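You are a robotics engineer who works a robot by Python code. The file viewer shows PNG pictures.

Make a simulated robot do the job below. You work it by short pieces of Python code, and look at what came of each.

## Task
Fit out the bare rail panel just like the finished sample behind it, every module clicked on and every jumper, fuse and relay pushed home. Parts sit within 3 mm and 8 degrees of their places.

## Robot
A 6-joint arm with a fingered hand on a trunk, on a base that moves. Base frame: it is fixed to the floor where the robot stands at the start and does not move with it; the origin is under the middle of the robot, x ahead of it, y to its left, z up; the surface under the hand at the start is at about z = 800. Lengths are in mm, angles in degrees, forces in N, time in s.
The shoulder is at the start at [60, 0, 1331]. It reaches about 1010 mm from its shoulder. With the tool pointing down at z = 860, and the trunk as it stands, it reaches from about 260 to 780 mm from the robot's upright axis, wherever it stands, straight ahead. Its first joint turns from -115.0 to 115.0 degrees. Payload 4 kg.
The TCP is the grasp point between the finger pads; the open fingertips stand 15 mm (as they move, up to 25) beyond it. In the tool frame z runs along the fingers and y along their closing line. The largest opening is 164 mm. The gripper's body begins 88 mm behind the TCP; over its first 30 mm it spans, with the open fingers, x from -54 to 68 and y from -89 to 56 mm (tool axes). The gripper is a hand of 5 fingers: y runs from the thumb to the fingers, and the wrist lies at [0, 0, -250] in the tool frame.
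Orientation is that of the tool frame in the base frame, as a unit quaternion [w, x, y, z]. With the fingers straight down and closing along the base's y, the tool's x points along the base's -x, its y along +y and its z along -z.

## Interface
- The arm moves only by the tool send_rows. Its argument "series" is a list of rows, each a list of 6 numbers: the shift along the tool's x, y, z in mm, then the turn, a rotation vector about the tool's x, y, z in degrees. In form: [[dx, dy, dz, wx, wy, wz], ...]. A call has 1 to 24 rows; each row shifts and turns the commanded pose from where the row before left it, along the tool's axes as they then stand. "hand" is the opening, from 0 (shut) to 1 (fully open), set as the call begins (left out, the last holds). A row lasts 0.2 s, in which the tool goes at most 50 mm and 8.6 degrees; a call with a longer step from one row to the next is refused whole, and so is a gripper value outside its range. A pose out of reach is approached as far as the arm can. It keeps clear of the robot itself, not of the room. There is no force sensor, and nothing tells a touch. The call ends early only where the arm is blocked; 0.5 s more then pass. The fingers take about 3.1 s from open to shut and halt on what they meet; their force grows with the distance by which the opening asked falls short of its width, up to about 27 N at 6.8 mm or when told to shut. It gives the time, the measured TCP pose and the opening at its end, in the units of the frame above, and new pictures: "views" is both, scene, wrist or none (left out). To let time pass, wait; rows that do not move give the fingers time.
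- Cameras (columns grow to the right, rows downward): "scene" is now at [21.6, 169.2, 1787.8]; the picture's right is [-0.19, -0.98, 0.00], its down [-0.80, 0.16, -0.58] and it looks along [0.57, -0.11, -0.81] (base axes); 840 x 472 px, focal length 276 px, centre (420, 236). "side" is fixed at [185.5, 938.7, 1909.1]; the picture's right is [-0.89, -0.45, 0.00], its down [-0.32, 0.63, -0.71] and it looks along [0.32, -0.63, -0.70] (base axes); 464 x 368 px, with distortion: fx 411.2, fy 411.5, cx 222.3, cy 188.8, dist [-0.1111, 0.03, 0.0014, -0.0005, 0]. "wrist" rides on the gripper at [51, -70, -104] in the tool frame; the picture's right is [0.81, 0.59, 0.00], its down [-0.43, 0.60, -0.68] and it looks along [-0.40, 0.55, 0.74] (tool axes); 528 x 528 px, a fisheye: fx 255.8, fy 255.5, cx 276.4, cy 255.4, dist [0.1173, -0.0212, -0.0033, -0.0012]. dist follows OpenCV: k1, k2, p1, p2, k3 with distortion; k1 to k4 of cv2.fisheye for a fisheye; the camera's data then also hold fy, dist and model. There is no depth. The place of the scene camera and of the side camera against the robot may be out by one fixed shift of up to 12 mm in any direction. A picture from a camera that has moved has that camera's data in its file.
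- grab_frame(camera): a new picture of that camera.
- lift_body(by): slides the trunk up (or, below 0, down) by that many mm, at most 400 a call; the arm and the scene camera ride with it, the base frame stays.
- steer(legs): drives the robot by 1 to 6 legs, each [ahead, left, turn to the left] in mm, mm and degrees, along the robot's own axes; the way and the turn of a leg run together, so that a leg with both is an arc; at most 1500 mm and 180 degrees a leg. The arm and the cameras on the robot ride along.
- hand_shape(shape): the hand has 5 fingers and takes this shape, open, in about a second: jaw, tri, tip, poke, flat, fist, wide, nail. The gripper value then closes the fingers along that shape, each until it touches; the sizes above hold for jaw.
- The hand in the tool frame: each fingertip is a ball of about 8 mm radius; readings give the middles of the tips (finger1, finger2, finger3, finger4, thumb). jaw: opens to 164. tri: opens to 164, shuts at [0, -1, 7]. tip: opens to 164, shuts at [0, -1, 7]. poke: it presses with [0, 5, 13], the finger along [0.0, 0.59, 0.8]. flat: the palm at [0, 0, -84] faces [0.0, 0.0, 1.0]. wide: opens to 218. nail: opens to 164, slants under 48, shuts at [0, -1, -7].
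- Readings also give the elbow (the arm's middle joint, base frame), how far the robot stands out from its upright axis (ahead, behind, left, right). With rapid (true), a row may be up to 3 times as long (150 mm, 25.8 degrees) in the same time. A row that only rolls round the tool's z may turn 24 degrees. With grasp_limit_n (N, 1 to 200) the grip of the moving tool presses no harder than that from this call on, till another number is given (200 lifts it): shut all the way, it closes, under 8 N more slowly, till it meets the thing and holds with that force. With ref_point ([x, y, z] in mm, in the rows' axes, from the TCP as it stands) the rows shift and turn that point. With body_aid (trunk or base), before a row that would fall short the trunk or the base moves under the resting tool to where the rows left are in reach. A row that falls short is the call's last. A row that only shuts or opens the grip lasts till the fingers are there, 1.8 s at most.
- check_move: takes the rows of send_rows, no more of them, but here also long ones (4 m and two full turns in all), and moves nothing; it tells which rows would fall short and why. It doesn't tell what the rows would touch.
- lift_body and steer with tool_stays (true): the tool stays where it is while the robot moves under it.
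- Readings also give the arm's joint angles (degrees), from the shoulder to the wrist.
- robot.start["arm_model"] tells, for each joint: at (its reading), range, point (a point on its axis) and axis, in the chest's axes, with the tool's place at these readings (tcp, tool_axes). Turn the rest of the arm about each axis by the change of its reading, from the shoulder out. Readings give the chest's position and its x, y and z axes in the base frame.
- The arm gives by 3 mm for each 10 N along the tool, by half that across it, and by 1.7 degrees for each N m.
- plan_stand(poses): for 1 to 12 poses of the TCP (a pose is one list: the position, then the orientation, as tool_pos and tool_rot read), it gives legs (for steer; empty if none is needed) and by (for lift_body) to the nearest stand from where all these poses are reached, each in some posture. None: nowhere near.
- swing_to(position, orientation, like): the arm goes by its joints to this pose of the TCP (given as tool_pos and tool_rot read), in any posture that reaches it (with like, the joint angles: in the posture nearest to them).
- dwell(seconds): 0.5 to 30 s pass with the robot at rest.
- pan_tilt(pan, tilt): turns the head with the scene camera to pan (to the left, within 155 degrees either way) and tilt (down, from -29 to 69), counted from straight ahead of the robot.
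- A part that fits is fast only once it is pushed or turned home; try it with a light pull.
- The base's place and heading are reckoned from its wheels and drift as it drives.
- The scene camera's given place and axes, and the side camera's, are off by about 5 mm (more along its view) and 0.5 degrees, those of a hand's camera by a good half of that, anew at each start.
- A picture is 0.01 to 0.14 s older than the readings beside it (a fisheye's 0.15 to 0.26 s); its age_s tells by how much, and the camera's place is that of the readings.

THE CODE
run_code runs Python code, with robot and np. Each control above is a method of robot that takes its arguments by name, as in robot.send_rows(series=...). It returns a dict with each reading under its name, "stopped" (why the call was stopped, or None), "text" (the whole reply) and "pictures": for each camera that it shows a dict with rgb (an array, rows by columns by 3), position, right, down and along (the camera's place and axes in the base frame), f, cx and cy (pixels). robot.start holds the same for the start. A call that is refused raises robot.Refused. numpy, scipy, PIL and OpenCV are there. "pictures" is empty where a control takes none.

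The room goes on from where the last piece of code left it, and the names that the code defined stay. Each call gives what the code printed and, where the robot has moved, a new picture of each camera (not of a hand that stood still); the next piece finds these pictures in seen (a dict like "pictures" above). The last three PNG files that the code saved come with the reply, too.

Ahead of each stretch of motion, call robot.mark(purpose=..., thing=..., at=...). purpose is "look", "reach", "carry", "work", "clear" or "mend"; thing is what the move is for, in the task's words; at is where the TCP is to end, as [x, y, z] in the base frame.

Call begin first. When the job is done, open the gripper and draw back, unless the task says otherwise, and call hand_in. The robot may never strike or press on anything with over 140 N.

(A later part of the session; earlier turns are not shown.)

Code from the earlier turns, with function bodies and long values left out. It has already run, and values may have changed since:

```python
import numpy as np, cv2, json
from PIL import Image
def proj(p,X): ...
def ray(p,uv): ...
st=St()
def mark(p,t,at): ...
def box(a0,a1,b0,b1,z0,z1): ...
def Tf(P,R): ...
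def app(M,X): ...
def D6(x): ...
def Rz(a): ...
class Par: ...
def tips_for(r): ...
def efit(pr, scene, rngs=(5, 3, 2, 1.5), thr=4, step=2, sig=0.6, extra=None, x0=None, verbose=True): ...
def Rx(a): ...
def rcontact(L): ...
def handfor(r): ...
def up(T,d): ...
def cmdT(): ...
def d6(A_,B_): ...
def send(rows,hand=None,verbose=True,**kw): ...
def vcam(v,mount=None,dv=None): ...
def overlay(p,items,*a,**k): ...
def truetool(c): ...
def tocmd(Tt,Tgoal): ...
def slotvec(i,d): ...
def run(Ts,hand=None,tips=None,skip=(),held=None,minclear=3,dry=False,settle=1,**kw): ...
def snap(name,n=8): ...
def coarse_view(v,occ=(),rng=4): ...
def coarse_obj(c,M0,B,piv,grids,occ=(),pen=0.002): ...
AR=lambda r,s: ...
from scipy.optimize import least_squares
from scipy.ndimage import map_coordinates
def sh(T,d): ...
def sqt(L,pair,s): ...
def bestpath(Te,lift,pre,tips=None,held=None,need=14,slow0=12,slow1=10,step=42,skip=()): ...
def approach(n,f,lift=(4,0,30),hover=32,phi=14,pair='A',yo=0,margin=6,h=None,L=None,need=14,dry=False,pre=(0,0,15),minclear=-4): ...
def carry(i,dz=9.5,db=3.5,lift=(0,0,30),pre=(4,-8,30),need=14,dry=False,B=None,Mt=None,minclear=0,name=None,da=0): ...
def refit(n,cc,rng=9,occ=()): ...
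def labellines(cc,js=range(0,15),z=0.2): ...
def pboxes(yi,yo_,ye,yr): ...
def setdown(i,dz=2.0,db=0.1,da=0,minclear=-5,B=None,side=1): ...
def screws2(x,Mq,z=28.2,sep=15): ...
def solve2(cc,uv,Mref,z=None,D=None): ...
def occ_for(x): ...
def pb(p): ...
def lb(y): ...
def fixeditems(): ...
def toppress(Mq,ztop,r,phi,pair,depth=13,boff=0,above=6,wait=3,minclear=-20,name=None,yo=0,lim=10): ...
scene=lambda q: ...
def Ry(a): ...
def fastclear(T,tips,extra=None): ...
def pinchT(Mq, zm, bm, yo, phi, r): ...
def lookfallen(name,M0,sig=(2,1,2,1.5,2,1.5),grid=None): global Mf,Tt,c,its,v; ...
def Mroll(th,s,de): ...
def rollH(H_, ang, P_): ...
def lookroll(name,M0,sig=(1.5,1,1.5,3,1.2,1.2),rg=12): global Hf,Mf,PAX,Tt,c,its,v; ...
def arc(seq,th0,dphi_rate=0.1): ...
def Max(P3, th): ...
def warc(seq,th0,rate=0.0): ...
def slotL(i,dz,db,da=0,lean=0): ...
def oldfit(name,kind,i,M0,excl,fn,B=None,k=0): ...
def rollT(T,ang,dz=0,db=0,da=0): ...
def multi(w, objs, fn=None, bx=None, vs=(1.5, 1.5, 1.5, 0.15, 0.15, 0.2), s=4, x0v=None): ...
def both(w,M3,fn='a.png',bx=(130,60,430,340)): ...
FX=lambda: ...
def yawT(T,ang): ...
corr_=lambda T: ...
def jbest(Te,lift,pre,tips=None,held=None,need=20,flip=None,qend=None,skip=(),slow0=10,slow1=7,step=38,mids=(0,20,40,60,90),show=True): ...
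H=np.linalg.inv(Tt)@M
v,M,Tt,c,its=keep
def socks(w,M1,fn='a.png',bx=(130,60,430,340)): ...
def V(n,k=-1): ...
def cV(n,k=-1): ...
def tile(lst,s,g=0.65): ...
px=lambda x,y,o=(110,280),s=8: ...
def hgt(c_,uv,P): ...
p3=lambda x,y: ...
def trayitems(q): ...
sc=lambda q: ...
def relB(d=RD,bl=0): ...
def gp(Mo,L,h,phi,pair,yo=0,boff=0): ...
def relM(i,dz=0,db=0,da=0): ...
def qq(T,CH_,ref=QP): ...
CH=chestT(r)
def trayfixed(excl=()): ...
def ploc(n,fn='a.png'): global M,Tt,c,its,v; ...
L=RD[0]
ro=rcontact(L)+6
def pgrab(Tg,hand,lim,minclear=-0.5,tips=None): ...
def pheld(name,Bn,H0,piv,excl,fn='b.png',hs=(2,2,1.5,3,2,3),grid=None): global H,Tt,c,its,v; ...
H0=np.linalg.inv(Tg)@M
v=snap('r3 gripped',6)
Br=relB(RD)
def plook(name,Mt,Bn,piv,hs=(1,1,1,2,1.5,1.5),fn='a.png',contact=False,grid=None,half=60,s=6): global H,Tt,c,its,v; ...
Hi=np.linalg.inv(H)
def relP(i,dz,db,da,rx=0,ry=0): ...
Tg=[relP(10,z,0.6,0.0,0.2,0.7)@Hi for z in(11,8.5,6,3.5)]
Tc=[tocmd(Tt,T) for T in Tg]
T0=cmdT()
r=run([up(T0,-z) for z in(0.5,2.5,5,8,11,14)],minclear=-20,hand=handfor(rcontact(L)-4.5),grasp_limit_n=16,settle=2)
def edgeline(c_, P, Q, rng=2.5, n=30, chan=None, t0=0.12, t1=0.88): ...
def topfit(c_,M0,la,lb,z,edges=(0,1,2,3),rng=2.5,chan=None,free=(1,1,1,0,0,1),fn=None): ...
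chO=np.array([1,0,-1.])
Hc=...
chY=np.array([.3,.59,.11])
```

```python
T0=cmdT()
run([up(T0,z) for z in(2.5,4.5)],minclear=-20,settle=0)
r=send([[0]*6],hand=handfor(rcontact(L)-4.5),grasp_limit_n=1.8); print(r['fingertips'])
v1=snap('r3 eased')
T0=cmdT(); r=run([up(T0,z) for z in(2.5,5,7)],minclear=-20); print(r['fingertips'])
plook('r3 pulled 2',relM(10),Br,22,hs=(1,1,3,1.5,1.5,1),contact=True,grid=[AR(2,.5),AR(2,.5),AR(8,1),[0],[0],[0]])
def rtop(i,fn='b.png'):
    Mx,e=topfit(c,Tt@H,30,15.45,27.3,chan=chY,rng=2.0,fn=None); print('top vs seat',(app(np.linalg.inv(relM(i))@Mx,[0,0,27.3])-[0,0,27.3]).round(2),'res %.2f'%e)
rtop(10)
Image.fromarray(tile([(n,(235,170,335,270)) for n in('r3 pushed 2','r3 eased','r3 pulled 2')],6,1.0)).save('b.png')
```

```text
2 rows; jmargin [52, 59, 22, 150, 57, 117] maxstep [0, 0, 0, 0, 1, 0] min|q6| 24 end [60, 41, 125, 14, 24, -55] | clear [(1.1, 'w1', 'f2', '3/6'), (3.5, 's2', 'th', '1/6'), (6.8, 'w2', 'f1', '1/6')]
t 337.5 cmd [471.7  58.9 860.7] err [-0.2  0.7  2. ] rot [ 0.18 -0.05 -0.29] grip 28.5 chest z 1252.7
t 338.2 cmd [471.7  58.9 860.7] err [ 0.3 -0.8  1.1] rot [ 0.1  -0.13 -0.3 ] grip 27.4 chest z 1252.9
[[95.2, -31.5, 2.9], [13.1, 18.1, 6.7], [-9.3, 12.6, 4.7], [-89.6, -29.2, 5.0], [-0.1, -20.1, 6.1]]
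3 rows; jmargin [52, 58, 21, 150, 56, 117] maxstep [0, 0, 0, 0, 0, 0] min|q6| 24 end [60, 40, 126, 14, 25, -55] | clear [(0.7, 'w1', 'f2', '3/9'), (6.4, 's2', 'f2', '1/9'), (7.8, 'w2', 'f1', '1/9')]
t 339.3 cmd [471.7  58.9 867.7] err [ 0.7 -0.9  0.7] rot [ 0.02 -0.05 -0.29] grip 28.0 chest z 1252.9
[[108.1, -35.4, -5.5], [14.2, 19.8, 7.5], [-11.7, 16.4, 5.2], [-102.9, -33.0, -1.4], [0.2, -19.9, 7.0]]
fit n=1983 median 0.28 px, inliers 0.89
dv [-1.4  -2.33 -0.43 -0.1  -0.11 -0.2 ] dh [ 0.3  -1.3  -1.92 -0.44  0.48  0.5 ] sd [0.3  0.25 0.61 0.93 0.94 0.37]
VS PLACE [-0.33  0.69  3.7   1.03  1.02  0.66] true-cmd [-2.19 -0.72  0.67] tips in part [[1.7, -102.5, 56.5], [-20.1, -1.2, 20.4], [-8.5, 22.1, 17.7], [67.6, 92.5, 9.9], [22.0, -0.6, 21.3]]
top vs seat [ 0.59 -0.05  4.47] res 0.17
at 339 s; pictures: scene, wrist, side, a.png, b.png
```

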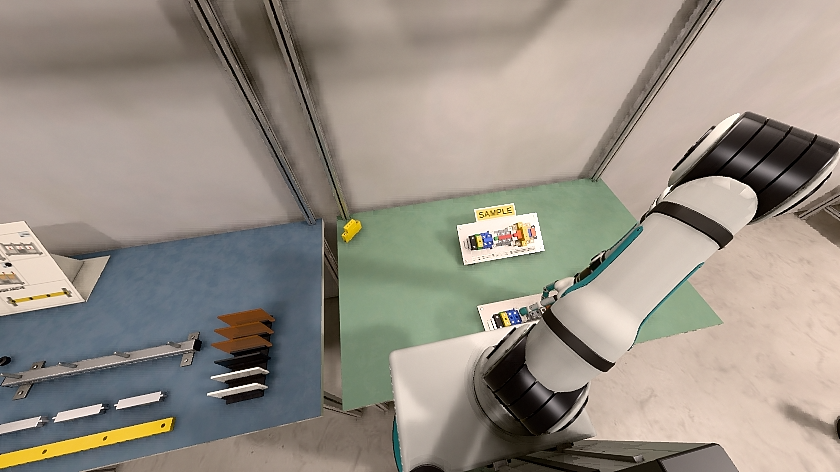

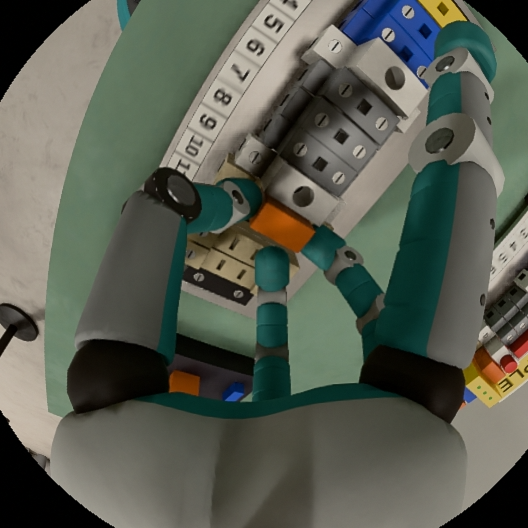

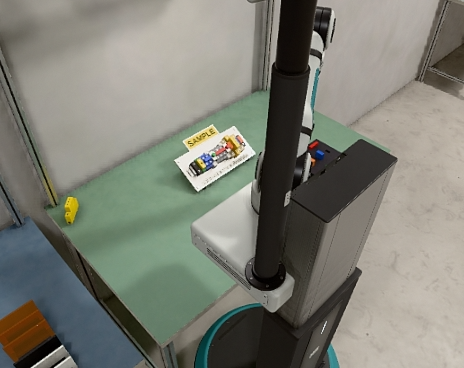

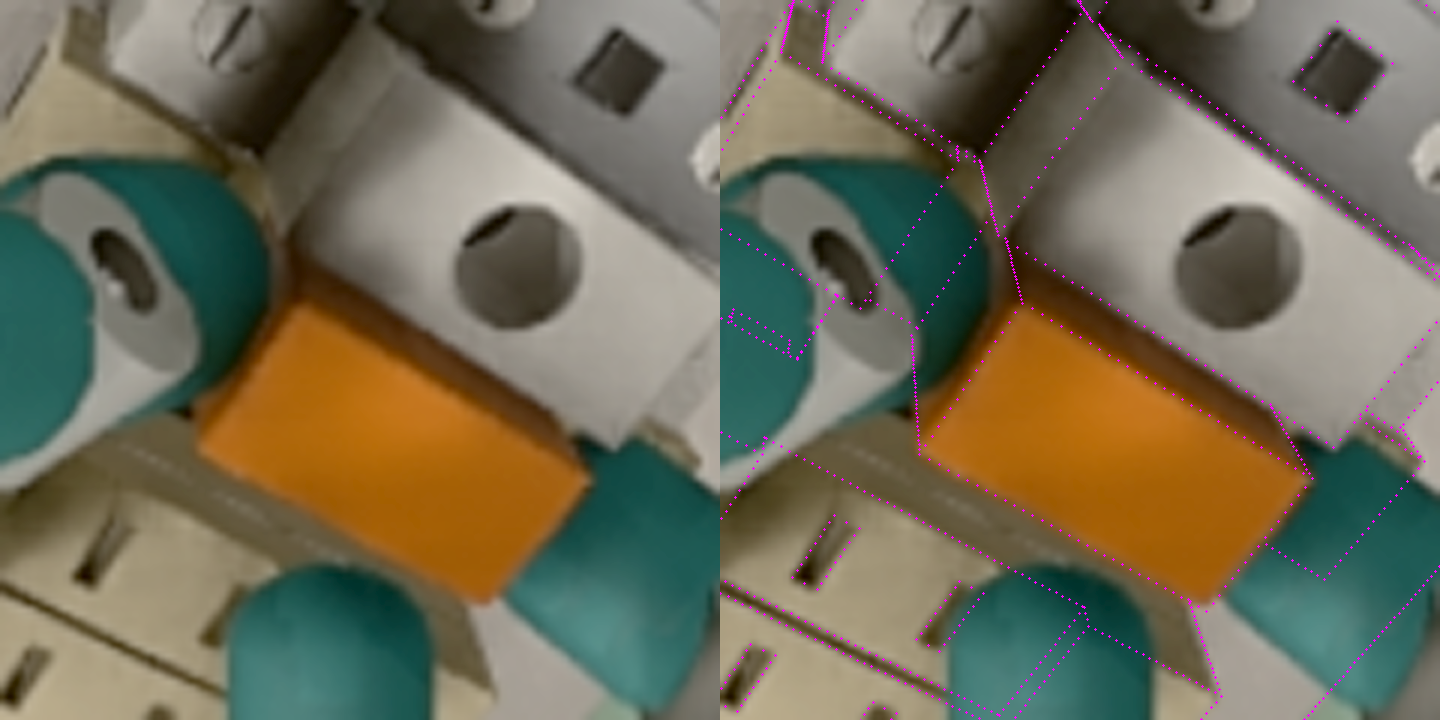

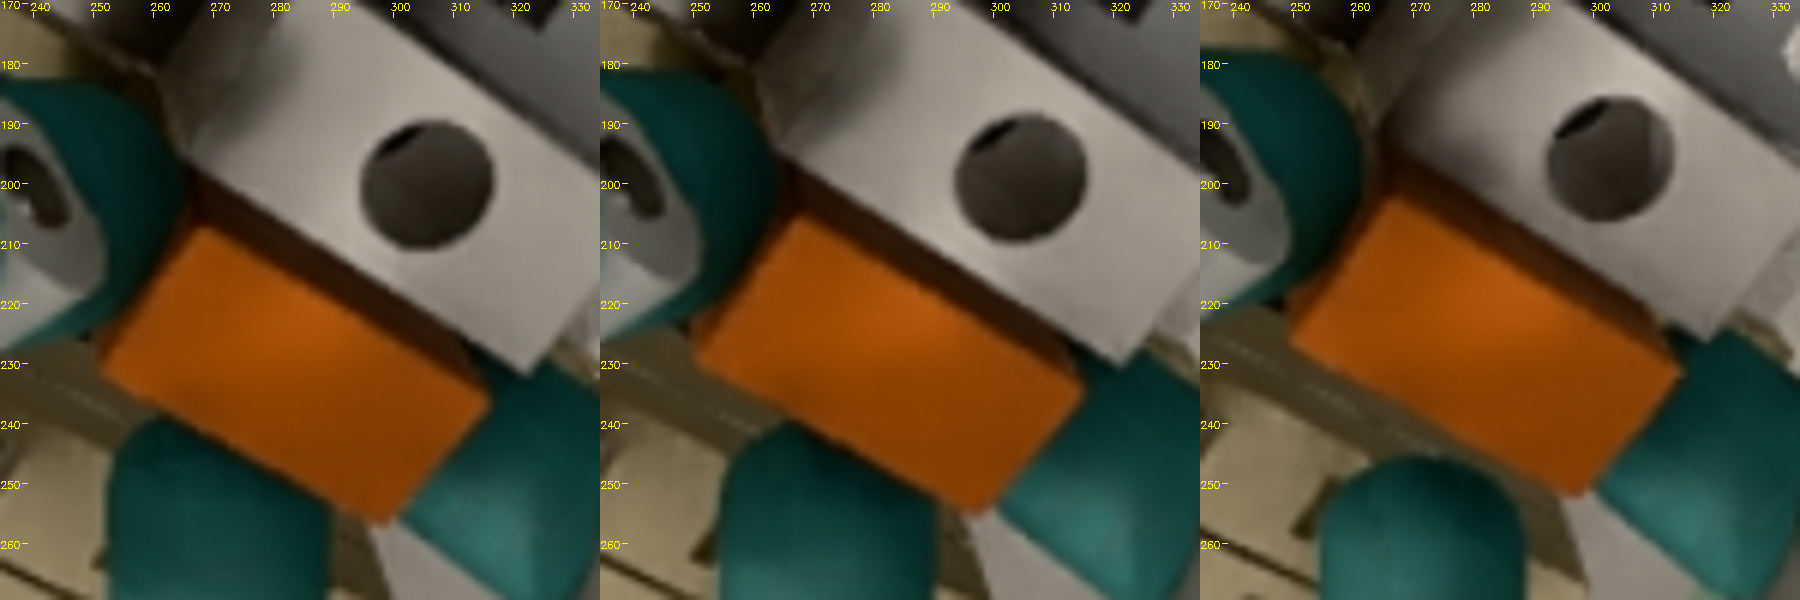

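```python
T0=cmdT(); run([up(T0,z) for z in(-3,-6)],minclear=-20,settle=0)
r=send([[0]*6],hand=handfor(ro),verbose=False)
def T3(Mo,z,phi=0,da=0,db=0,yaw=0,ptch=0):
    # three-finger pose: tool y along -a (thumb near), tips' plane at height z of part frame; phi>0 leans the hand to the right
    R0=np.array([[0,-1,0],[-1,0,0],[0,0,-1.]]).T
    return Mo@Tf([da,db,z],Rx(-phi)@Ry(ptch)@Rz(yaw)@R0)@Tf([0,0,-6.5],np.eye(3))
Tp=T3(relM(10),27.3+10,phi=2,da=1.5,db=0.3); print(app(np.linalg.inv(relM(10))@Tp,tips_for(11)).round(1).tolist(),qq(Tp,CH))
Tfree=cmdT(); Tfree[:3,3]+=[-2.2,-0.6,0.7]
Tc=tocmd(Tfree,up(Tp,7)); T0=cmdT(); print(d6(T0,Tc).round(1))
Ts=[up(T0,8),up(T0,19)]; r=run(Ts,tips=tips_for(ro),minclear=-1,settle=0)
T0=cmdT(); d=d6(T0,Tc); r=run([T0@D6(d*f) for f in(.33,.67,1)],hand=handfor(11),tips=tips_for(ro),minclear=0); print(r['fingertips'])
def pfree(name,M0,Bn,Mt,sig=(1,1,2,2,1.5,1.5),contact=False,fn='a.png',half=60,s=6,grid=None):
    global v,c,M,Tt,its
    if name: v=snap(name); v['contact']=contact
    c=vcam(v); dv0=coarse_view(v,[(M0,Bn)]); c=vcam(v,dv=dv0)
    _,g=coarse_obj(c,M0,Bn,np.zeros(3),grid or [AR(1,.5),AR(1,.5),AR(2,1),[0],[0],[0]],occ=fixeditems()[2:])
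    pr=Par(); pr.add('v',np.zeros(6),(1.5,1.5,1.5,.15,.15,.2)); pr.add('m',np.zeros(6),sig)
    sc=lambda q:[(vcam(v,dv=q['v']),[(M0@D6(q['m']),Bn)]+fixeditems(),[])]
    q=efit(pr,sc,(2.5,2,1.5),thr=2.0,step=1.5,x0=np.r_[dv0,g]); c,its,_=sc(q)[0]; v['dv']=q['v']; M=its[0][0]; Tt=truetool(c); zt=Bn[0][1,2]
    print('VS PLACE',d6(Mt,M).round(2),'top',(app(np.linalg.inv(Mt)@M,[0,0,zt])-[0,0,zt]).round(2),'true-cmd',(Tt[:3,3]-st.P).round(2)); print('tips',app(np.linalg.inv(Mt)@Tt,v['tips']).round(1).tolist())
    u=proj(c,app(M,[[0,0,10.]]))[0]; bx=tuple(int(a) for a in np.clip(np.r_[u-half,u+half],0,528)); overlay(c,its,fn,s,bx=bx,gamma=0.7,both=True)
pfree('r3 standing',relM(10,dz=1,db=.5),Br,relM(10))
```

```text
2 rows; jmargin [52, 59, 21, 150, 57, 117] maxstep [0, 1, 0, 0, 0, 0] min|q6| 24 end [60, 41, 126, 14, 24, -55] | clear [(0.7, 'w1', 'f2', '3/6'), (5.9, 's2', 'f2', '6/6'), (7.6, 's1', 'f3', '6/6')]
t 340.2 cmd [471.7  58.9 861.7] err [0.4 0.2 0.9] rot [ 0.1  -0.13 -0.3 ] grip 28.8 chest z 1252.9
[[38.0, -111.2, 59.0], [-7.4, -6.2, 37.5], [-7.4, 6.8, 37.1], [38.0, 113.1, 51.2], [12.5, 0.3, 37.3]] ([56, 34, 134, 5, 13, -61], (76, 62))
[ 12.1  -2.1 -24.6  -1.6  -9.6 -17.9]
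2 rows; jmargin [52, 56, 20, 150, 55, 117] maxstep [0, 2, 1, 1, 1, 1] min|q6| 24 end [60, 38, 127, 13, 26, -54] | clear [(3.5, 's1', 'f3', '1/6'), (3.5, 'w1', 'f2', '1/6'), (9.9, 's2', 'f2', '1/6')]
t 342.6 cmd [471.7  58.9 880.7] err [0.8 0.7 0.3] rot [ 0.02 -0.05 -0.29] grip 46.1 chest z 1252.9
3 rows; jmargin [54, 51, 13, 153, 59, 112] maxstep [2, 2, 3, 3, 4, 2] min|q6| 14 end [56, 33, 134, 4, 14, -60] | clear [(9.3, 'w1', 'f2', '1/9'), (11.6, 'platform', 'cam', '9/9'), (20.7, 'g3', 'f2', '9/9')]
t 343.9 cmd [473.4  65.9 888.3] err [0.1 0.6 0.4] rot [-0.09 -0.07 -0.26] grip 12.8 chest z 1252.9
[[110.7, -36.2, -8.8], [7.6, 11.7, 5.1], [-6.5, 10.3, 5.9], [-111.5, -35.9, -9.7], [0.1, -13.5, 5.5]]
fit n=2164 median 0.28 px, inliers 0.86
VS PLACE [-0.5   0.03 -0.52 -0.11  0.29  0.3 ] top [-0.36  0.09 -0.52] true-cmd [-2.38 -0.2   1.99]
tips [[37.7, -110.3, 64.0], [-10.1, -7.6, 47.3], [-8.6, 6.5, 46.0], [37.8, 111.8, 58.3], [15.1, -0.2, 46.5]]
at 344 s; pictures: scene, wrist, side, a.png
```

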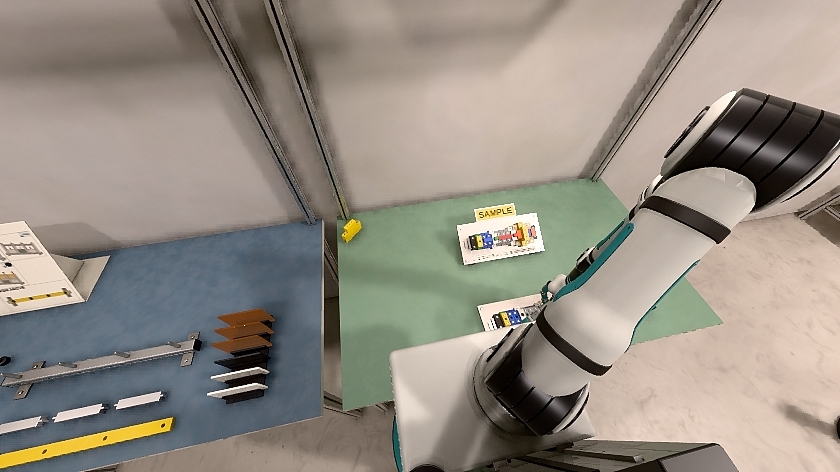

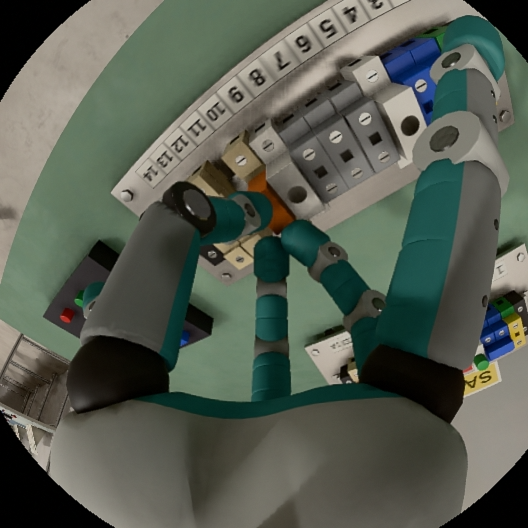

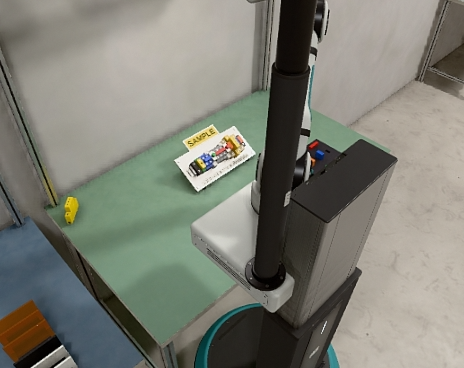

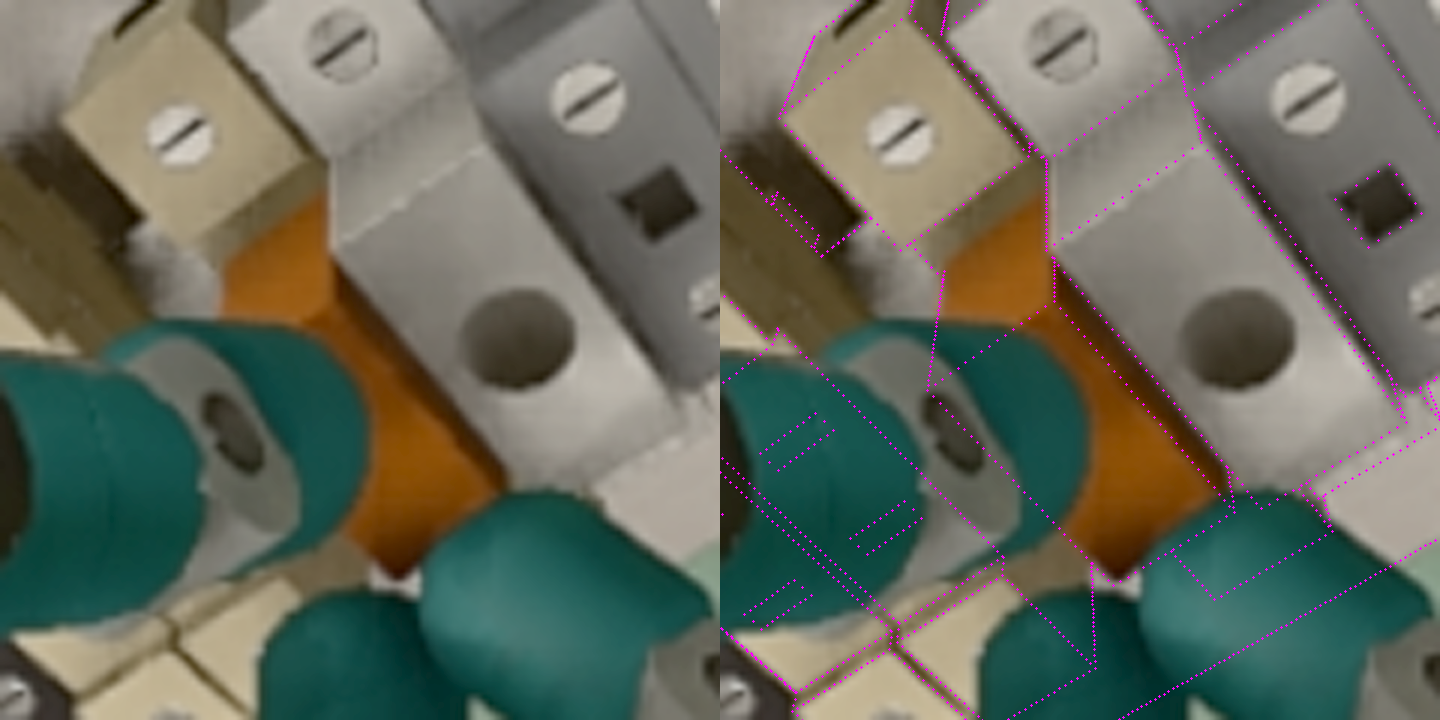

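```python
Tp=T3(relM(10),27.3+10,phi=2,da=0.3,db=0.3); Tc=tocmd(Tt,Tp); mark('work','orange relay',Tp[:3,3])
r=run([up(Tc,z) for z in(7,4,1,-2,-5.5,-9,-12.5,-16)],hand=handfor(8.5),grasp_limit_n=10,tips=tips_for(10),minclear=-20,settle=2); print(r['fingertips'])
pfree('r3 top press',relM(10,dz=-.5,db=.2,da=-.4),Br,relM(10),contact=True)
```

```text
8 rows; jmargin [56, 52, 13, 159, 66, 112] maxstep [0, 1, 1, 1, 1, 1] min|q6| 12 end [56, 38, 132, 5, 12, -60] | clear [(-6.9, 'w1', 'f2', '24/24'), (10.4, 's2', 'f3', '24/24'), (12.0, 'g3', 'f2', '24/24')]
t 346.6 cmd [474.8  65.5 864. ] err [ 3.2  0.2 20.2] rot [-0.22 -0.91  0.28] grip 0.0 chest z 1253.1
[[97.9, -32.3, 0.9], [5.4, 1.5, 8.6], [-4.7, 1.0, 8.9], [-96.7, -30.6, 2.1], [-1.1, -8.1, 8.0]]
fit n=2097 median 0.26 px, inliers 0.84
VS PLACE [-0.39  0.16 -0.3   0.68  0.09  1.09] top [-0.35 -0.16 -0.31] true-cmd [ 1.28 -0.96 21.77]
tips [[29.6, -96.5, 49.0], [-4.9, -4.4, 39.2], [-4.5, 5.7, 38.6], [26.6, 98.0, 42.3], [4.7, 2.1, 39.4]]
at 347 s; pictures: scene, wrist, side, a.png
```

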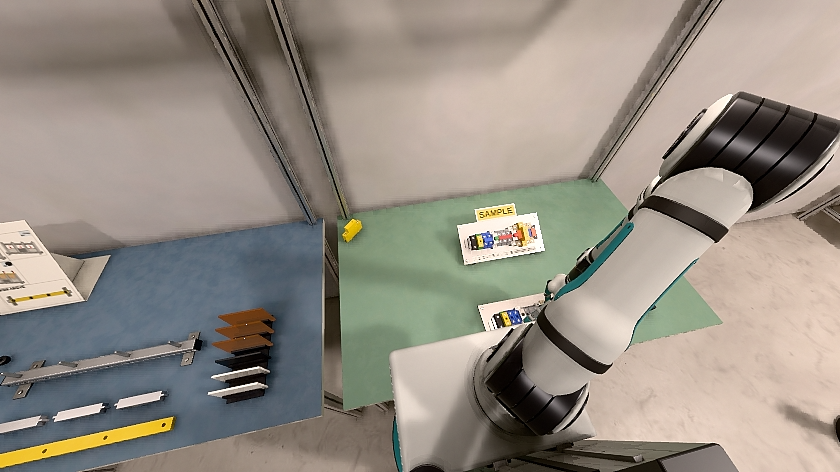

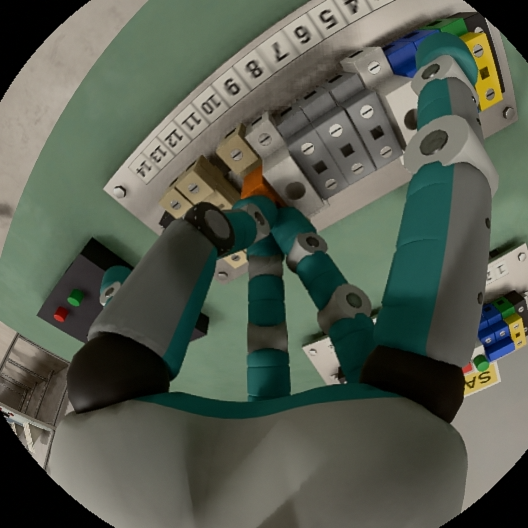

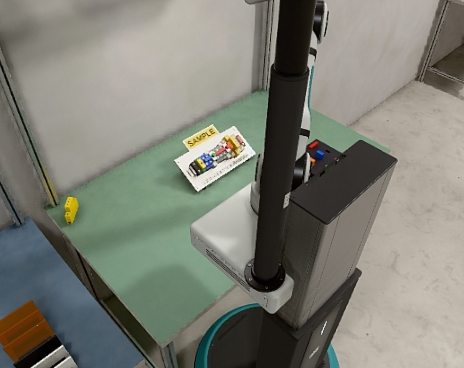

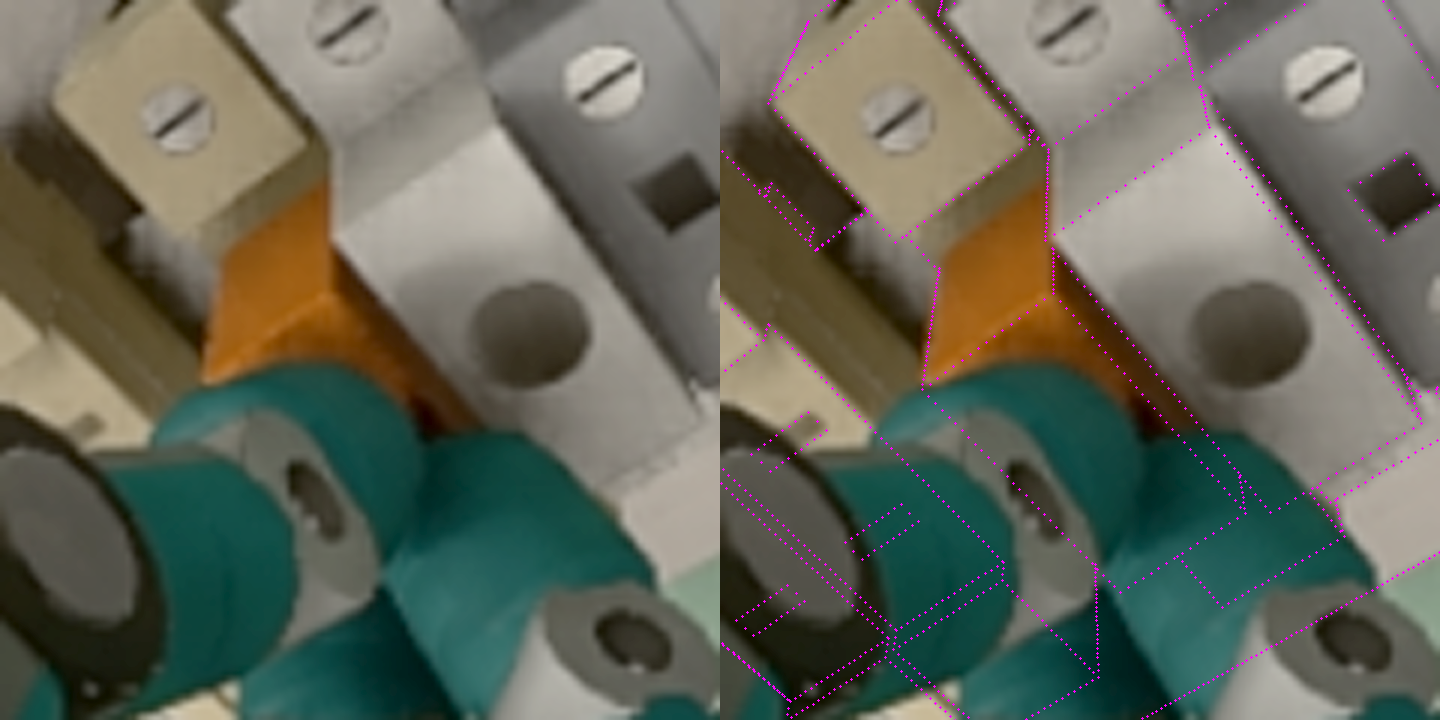

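```python
T0=cmdT(); Tfree=sh(T0,[-2.3,-0.4,0.8]); Mr=M.copy(); mark('work','orange relay',(relM(10)@Tf([0,0,22],np.eye(3)))[:3,3])
run([up(T0,z) for z in(9,18,26)],minclear=-20,tips=tips_for(10),settle=0)
Tg=gp(relM(10,dz=-.3,db=0.9,da=0.4),L,22,11,'A'); Tc=T0@np.linalg.inv(Tfree)@Tg; Tc=sh(Tg,[2.3,0.4,-0.8])
Ta=cmdT(); d=d6(Ta,up(Tc,19)); print(d.round(1))
r=run([Ta@D6(d*f) for f in(.33,.67,1)],hand=handfor(ro),tips=tips_for(ro),minclear=0,settle=0); print(r['fingertips'])
r=run([up(Tc,z) for z in(10,3,0)],tips=tips_for(ro),minclear=0,settle=0)
r=send([[0]*6]*2,hand=handfor(rcontact(L)-4),grasp_limit_n=2.5); print(r['fingertips'])
pfree('r3 repinched',relM(10,dz=-.4,db=.2,da=-.4),Br,relM(10))
T0=cmdT(); r=run([up(T0,z) for z in(2.5,5,7)],minclear=-20); print(r['fingertips'])
pfree('r3 pulled 3',relM(10,dz=1,db=.2,da=-.4),Br,relM(10),sig=(1,1,3,2,1.5,1.5),grid=[AR(1,.5),AR(1,.5),AR(5,1),[0],[0],[0]],contact=True)
Image.fromarray(tile([(n,(235,170,335,270)) for n in('r3 repinched','r3 pulled 3')],6,1.0)).save('b.png')
```

```text
3 rows; jmargin [56, 51, 13, 159, 66, 112] maxstep [0, 2, 1, 3, 1, 3] min|q6| 13 end [56, 33, 134, 4, 15, -59] | clear [(-5.6, 'w1', 'f2', '1/9'), (11.8, 'platform', 'cam', '9/9'), (12.9, 's2', 'f3', '1/9')]
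t 348.4 cmd [474.8  65.5 890. ] err [-0.9 -0.2 -0.6] rot [0.19 0.07 0.04] grip 0.0 chest z 1251.7
[-9.1 -0.1  6.6  1.1  8.7 18.1]
3 rows; jmargin [52, 53, 16, 151, 55, 114] maxstep [1, 2, 2, 3, 4, 2] min|q6| 15 end [60, 38, 127, 13, 26, -53] | clear [(11.1, 'w1', 'th', '9/9'), (12.7, 'platform', 'cam', '1/9'), (21.9, 's1', 'f3', '9/9')]
t 349.5 cmd [474.6  56.7 883. ] err [-0.2 -0.8  0.1] rot [ 0.03  0.36 -0.23] grip 44.1 chest z 1251.7
[[113.2, -36.7, -11.1], [17.7, 24.2, 7.2], [-17.9, 24.6, 6.9], [-113.5, -36.6, -11.1], [0.0, -29.6, 5.8]]
3 rows; jmargin [52, 57, 21, 150, 56, 117] maxstep [0, 1, 0, 1, 1, 1] min|q6| 24 end [60, 41, 126, 14, 24, -55] | clear [(2.9, 's1', 'f3', '9/9'), (3.7, 'w1', 'th', '7/9'), (9.5, 's2', 'f2', '9/9')]
t 350.6 cmd [474.6  56.7 864. ] err [ 1.1  0.2 -0.7] rot [-0.13  0.33  0.02] grip 44.6 chest z 1251.7
t 352.1 cmd [474.6  56.7 864. ] err [ 0.7  0.2 -0.6] rot [-0.05  0.41  0.03] grip 27.2 chest z 1251.7
[[103.9, -34.1, -3.6], [12.5, 18.0, 6.1], [-11.0, 14.9, 6.1], [-103.4, -33.8, -3.6], [0.8, -22.0, 7.3]]
fit n=1958 median 0.26 px, inliers 0.88
VS PLACE [-1.    0.03  0.82 -0.86 -0.38  1.01] top [-1.19  0.43  0.82] true-cmd [-2.3  -0.87 -0.17]
tips [[0.7, -96.9, 49.4], [-20.6, 2.6, 20.8], [-10.3, 23.6, 16.9], [64.5, 97.0, 13.3], [21.1, 1.2, 20.0]]
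3 rows; jmargin [52, 58, 21, 150, 57, 118] maxstep [0, 1, 0, 1, 0, 1] min|q6| 24 end [60, 40, 126, 13, 24, -54] | clear [(2.7, 'w1', 'th', '3/9'), (8.4, 's1', 'f3', '1/9'), (9.1, 's2', 'th', '1/9')]
t 353.0 cmd [474.6  56.7 871. ] err [ 0.1  0.3 -1.8] rot [-0.05  0.41  0.03] grip 26.9 chest z 1251.7
[[103.9, -34.1, -3.6], [13.5, 19.1, 7.4], [-11.0, 14.9, 6.1], [-103.4, -33.8, -3.6], [0.8, -22.0, 7.3]]
fit n=2031 median 0.27 px, inliers 0.86
VS PLACE [-1.45 -0.57  6.86 -1.69  0.78  2.36] top [-1.09  0.24  6.84] true-cmd [-2.07 -0.86 -1.87]
tips [[0.5, -96.9, 54.7], [-22.1, 1.7, 24.9], [-10.6, 23.6, 22.2], [64.2, 97.1, 18.5], [20.9, 1.2, 25.3]]
at 353 s; pictures: scene, wrist, side, a.png, b.png
```

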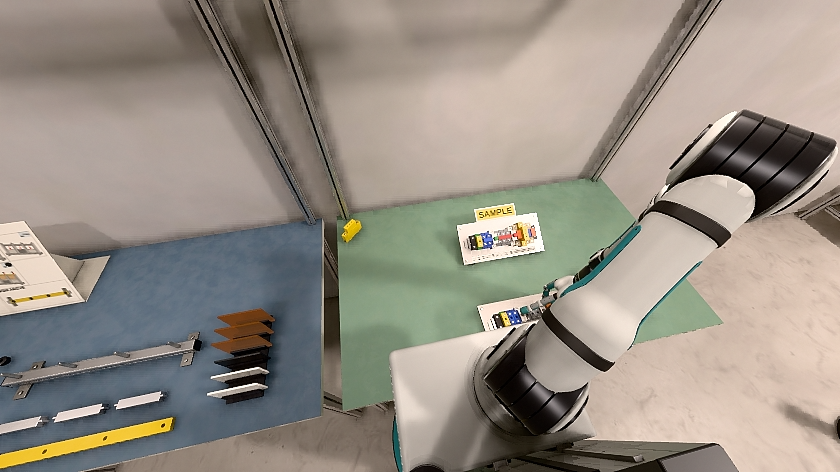

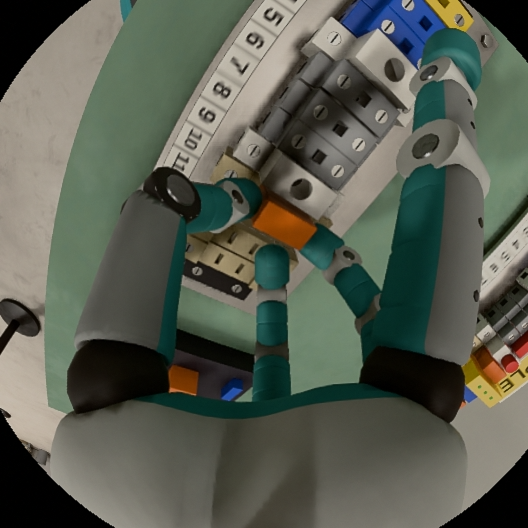

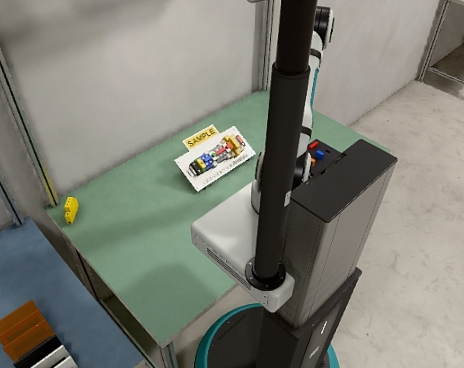

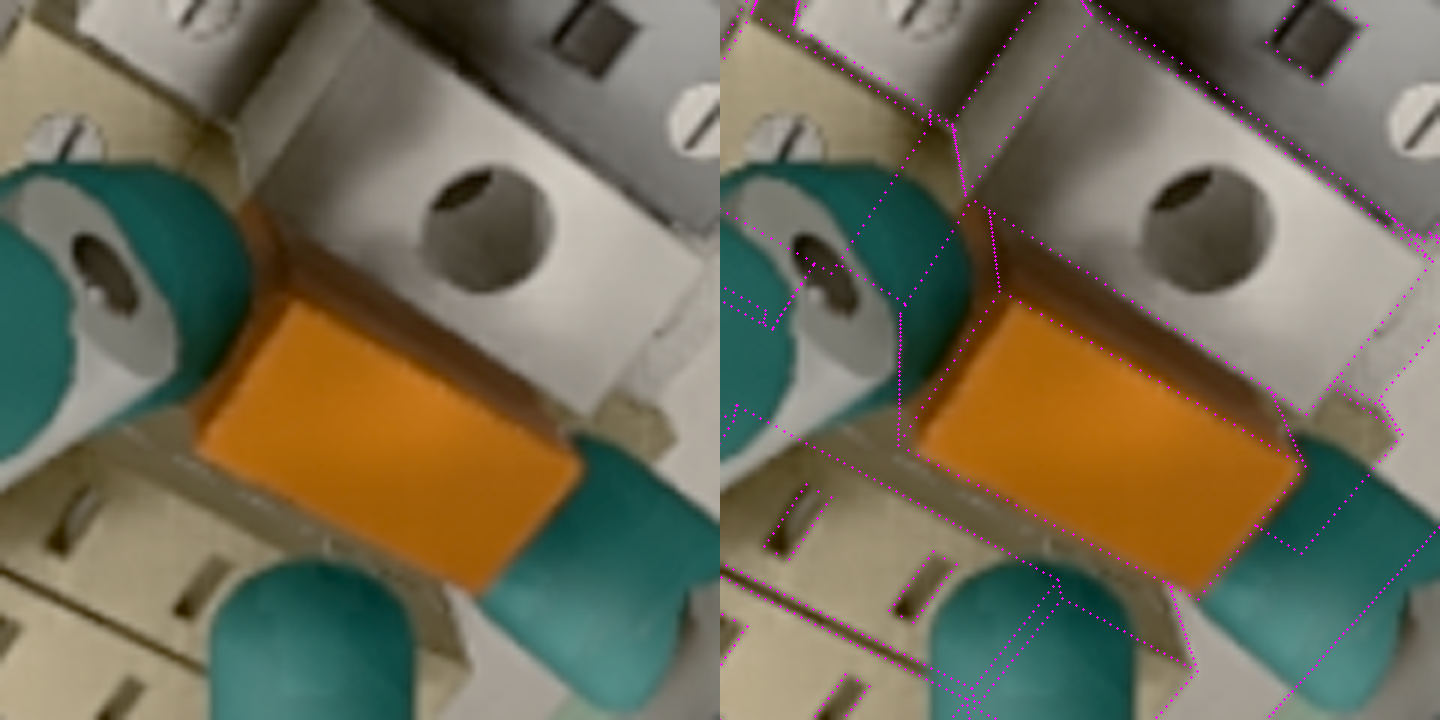

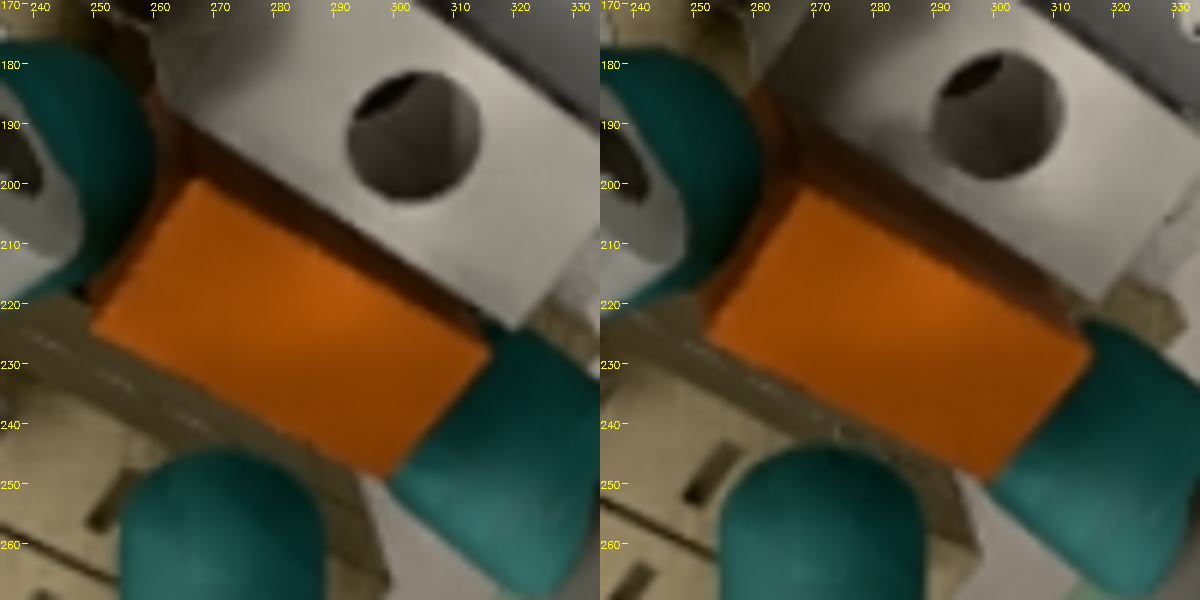

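```python
mark('mend','orange relay',Tt[:3,3]+[0,0,20]); T0=cmdT(); H=np.linalg.inv(Tt)@relM(10,dz=6,db=0,da=-1.5)@D6([0,0,0,-1,-3,1])
run([sh(T0,slotvec(10,d)) for d in([0,0,5],[0,0.5,12],[0,1.5,21])],minclear=-3)
plook('r3 clear 2',relM(10),Br,22,hs=(2,2,2,4,4,3),grid=[AR(3,1),AR(2,1),AR(3,1),AR(4,2),AR(8,2),AR(2,2)])
```

```text
3 rows; jmargin [52, 54, 20, 151, 54, 118] maxstep [0, 1, 1, 1, 1, 1] min|q6| 24 end [60, 36, 127, 12, 27, -53] | clear [(3.2, 'w1', 'th', '1/9'), (15.4, 's1', 'f3', '1/9'), (16.8, 's2', 'f2', '1/9')]
t 354.1 cmd [474.6  55.2 892. ] err [-0.6 -1.1 -1.1] rot [-0.13  0.35 -0.13] grip 26.9 chest z 1251.7
fit n=1979 median 0.25 px, inliers 0.88
dv [-0.51 -1.63 -0.46 -0.12 -0.15 -0.13] dh [-0.32  0.79 -1.84  0.55  0.31 -0.76] sd [0.22 0.17 0.48 0.23 0.52 0.25]
VS PLACE [-2.25  2.11 27.27 -0.45 -2.67  0.17] true-cmd [-1.7  -0.52  0.27] tips in part [[4.3, -98.2, 49.7], [-19.3, 0.7, 21.7], [-7.8, 22.5, 18.6], [67.1, 95.7, 12.0], [23.7, -0.0, 20.1]]
at 354 s; pictures: scene, wrist, side, a.png
```

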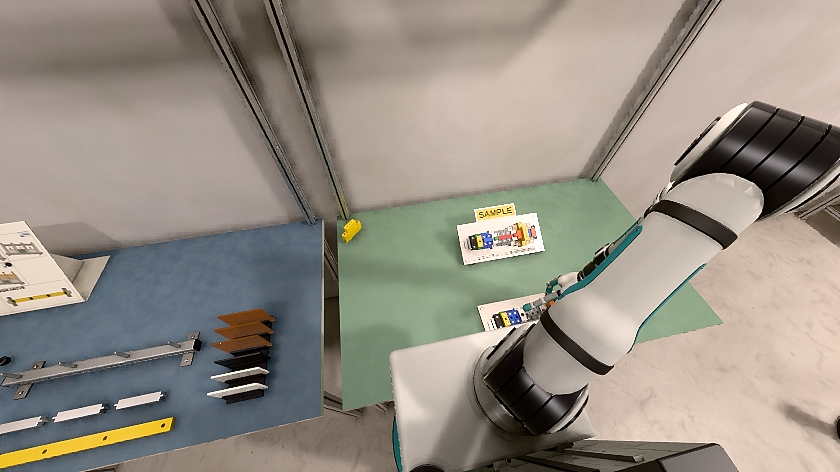

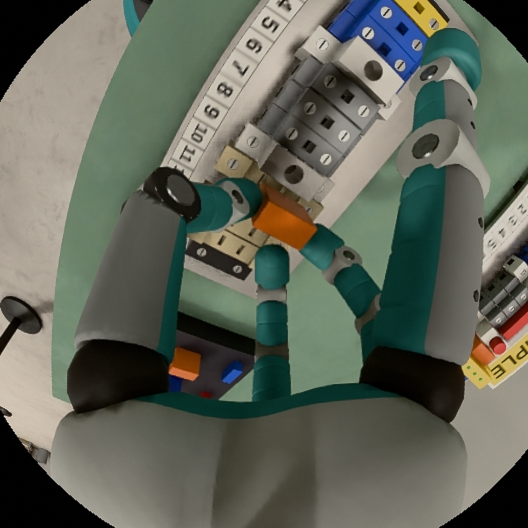

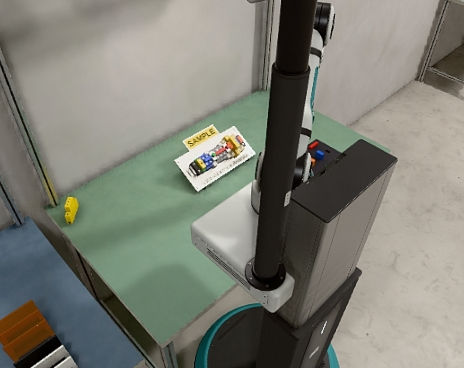

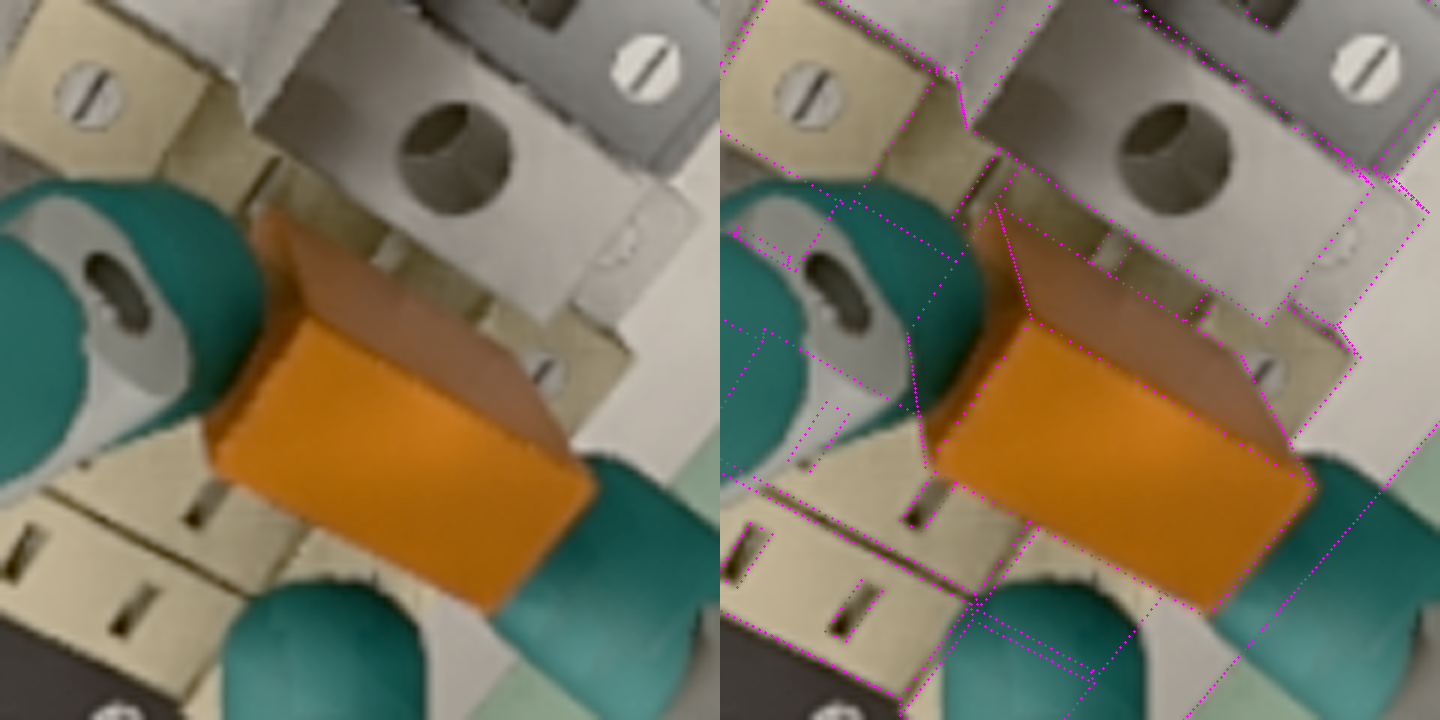

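```python
Hi=np.linalg.inv(H)
run([tocmd(Tt,relP(10,z,b,a,0,ry)@Hi) for z,b,a,ry in((20,1.0,-0.8,-1),(14,0.4,0.2,0),(11.5,0.3,0.3,0))],held=(H,Br),minclear=0)
plook('r3 low 2',relM(10),Br,22,hs=(.4,.4,.5,.4,.5,.5)); rtop(10)
```

```text
3 rows; jmargin [51, 55, 19, 145, 57, 111] maxstep [1, 1, 1, 4, 2, 6] min|q6| 23 end [61, 38, 128, 19, 23, -61] | clear [(1.4, 'w1', 'held', '9/9'), (8.4, 's2', 'held', '9/9'), (19.2, 'g3', 'held', '9/9')]
t 355.7 cmd [470.8  57.3 876.2] err [ 0.1  0.4 -0.5] rot [-0.21  0.31  0.2 ] grip 27.5 chest z 1251.7
fit n=2019 median 0.30 px, inliers 0.85
dv [-1.68 -1.24 -0.26 -0.15 -0.04 -0.19] dh [ 0.61 -0.13  0.11  0.    0.29 -0.02] sd [0.15 0.12 0.33 0.32 0.36 0.24]
VS PLACE [ 9.000e-01  4.600e-01  1.116e+01 -1.000e-02  3.900e-01  2.800e-01] true-cmd [-1.85 -0.92 -0.19] tips in part [[3.6, -98.1, 49.6], [-19.1, 0.2, 22.4], [-8.4, 22.7, 18.4], [66.5, 95.9, 12.2], [23.1, 0.1, 20.1]]
top vs seat [ 1.83 -0.11 12.98] res 0.20
at 356 s; pictures: scene, wrist, side, a.png
```

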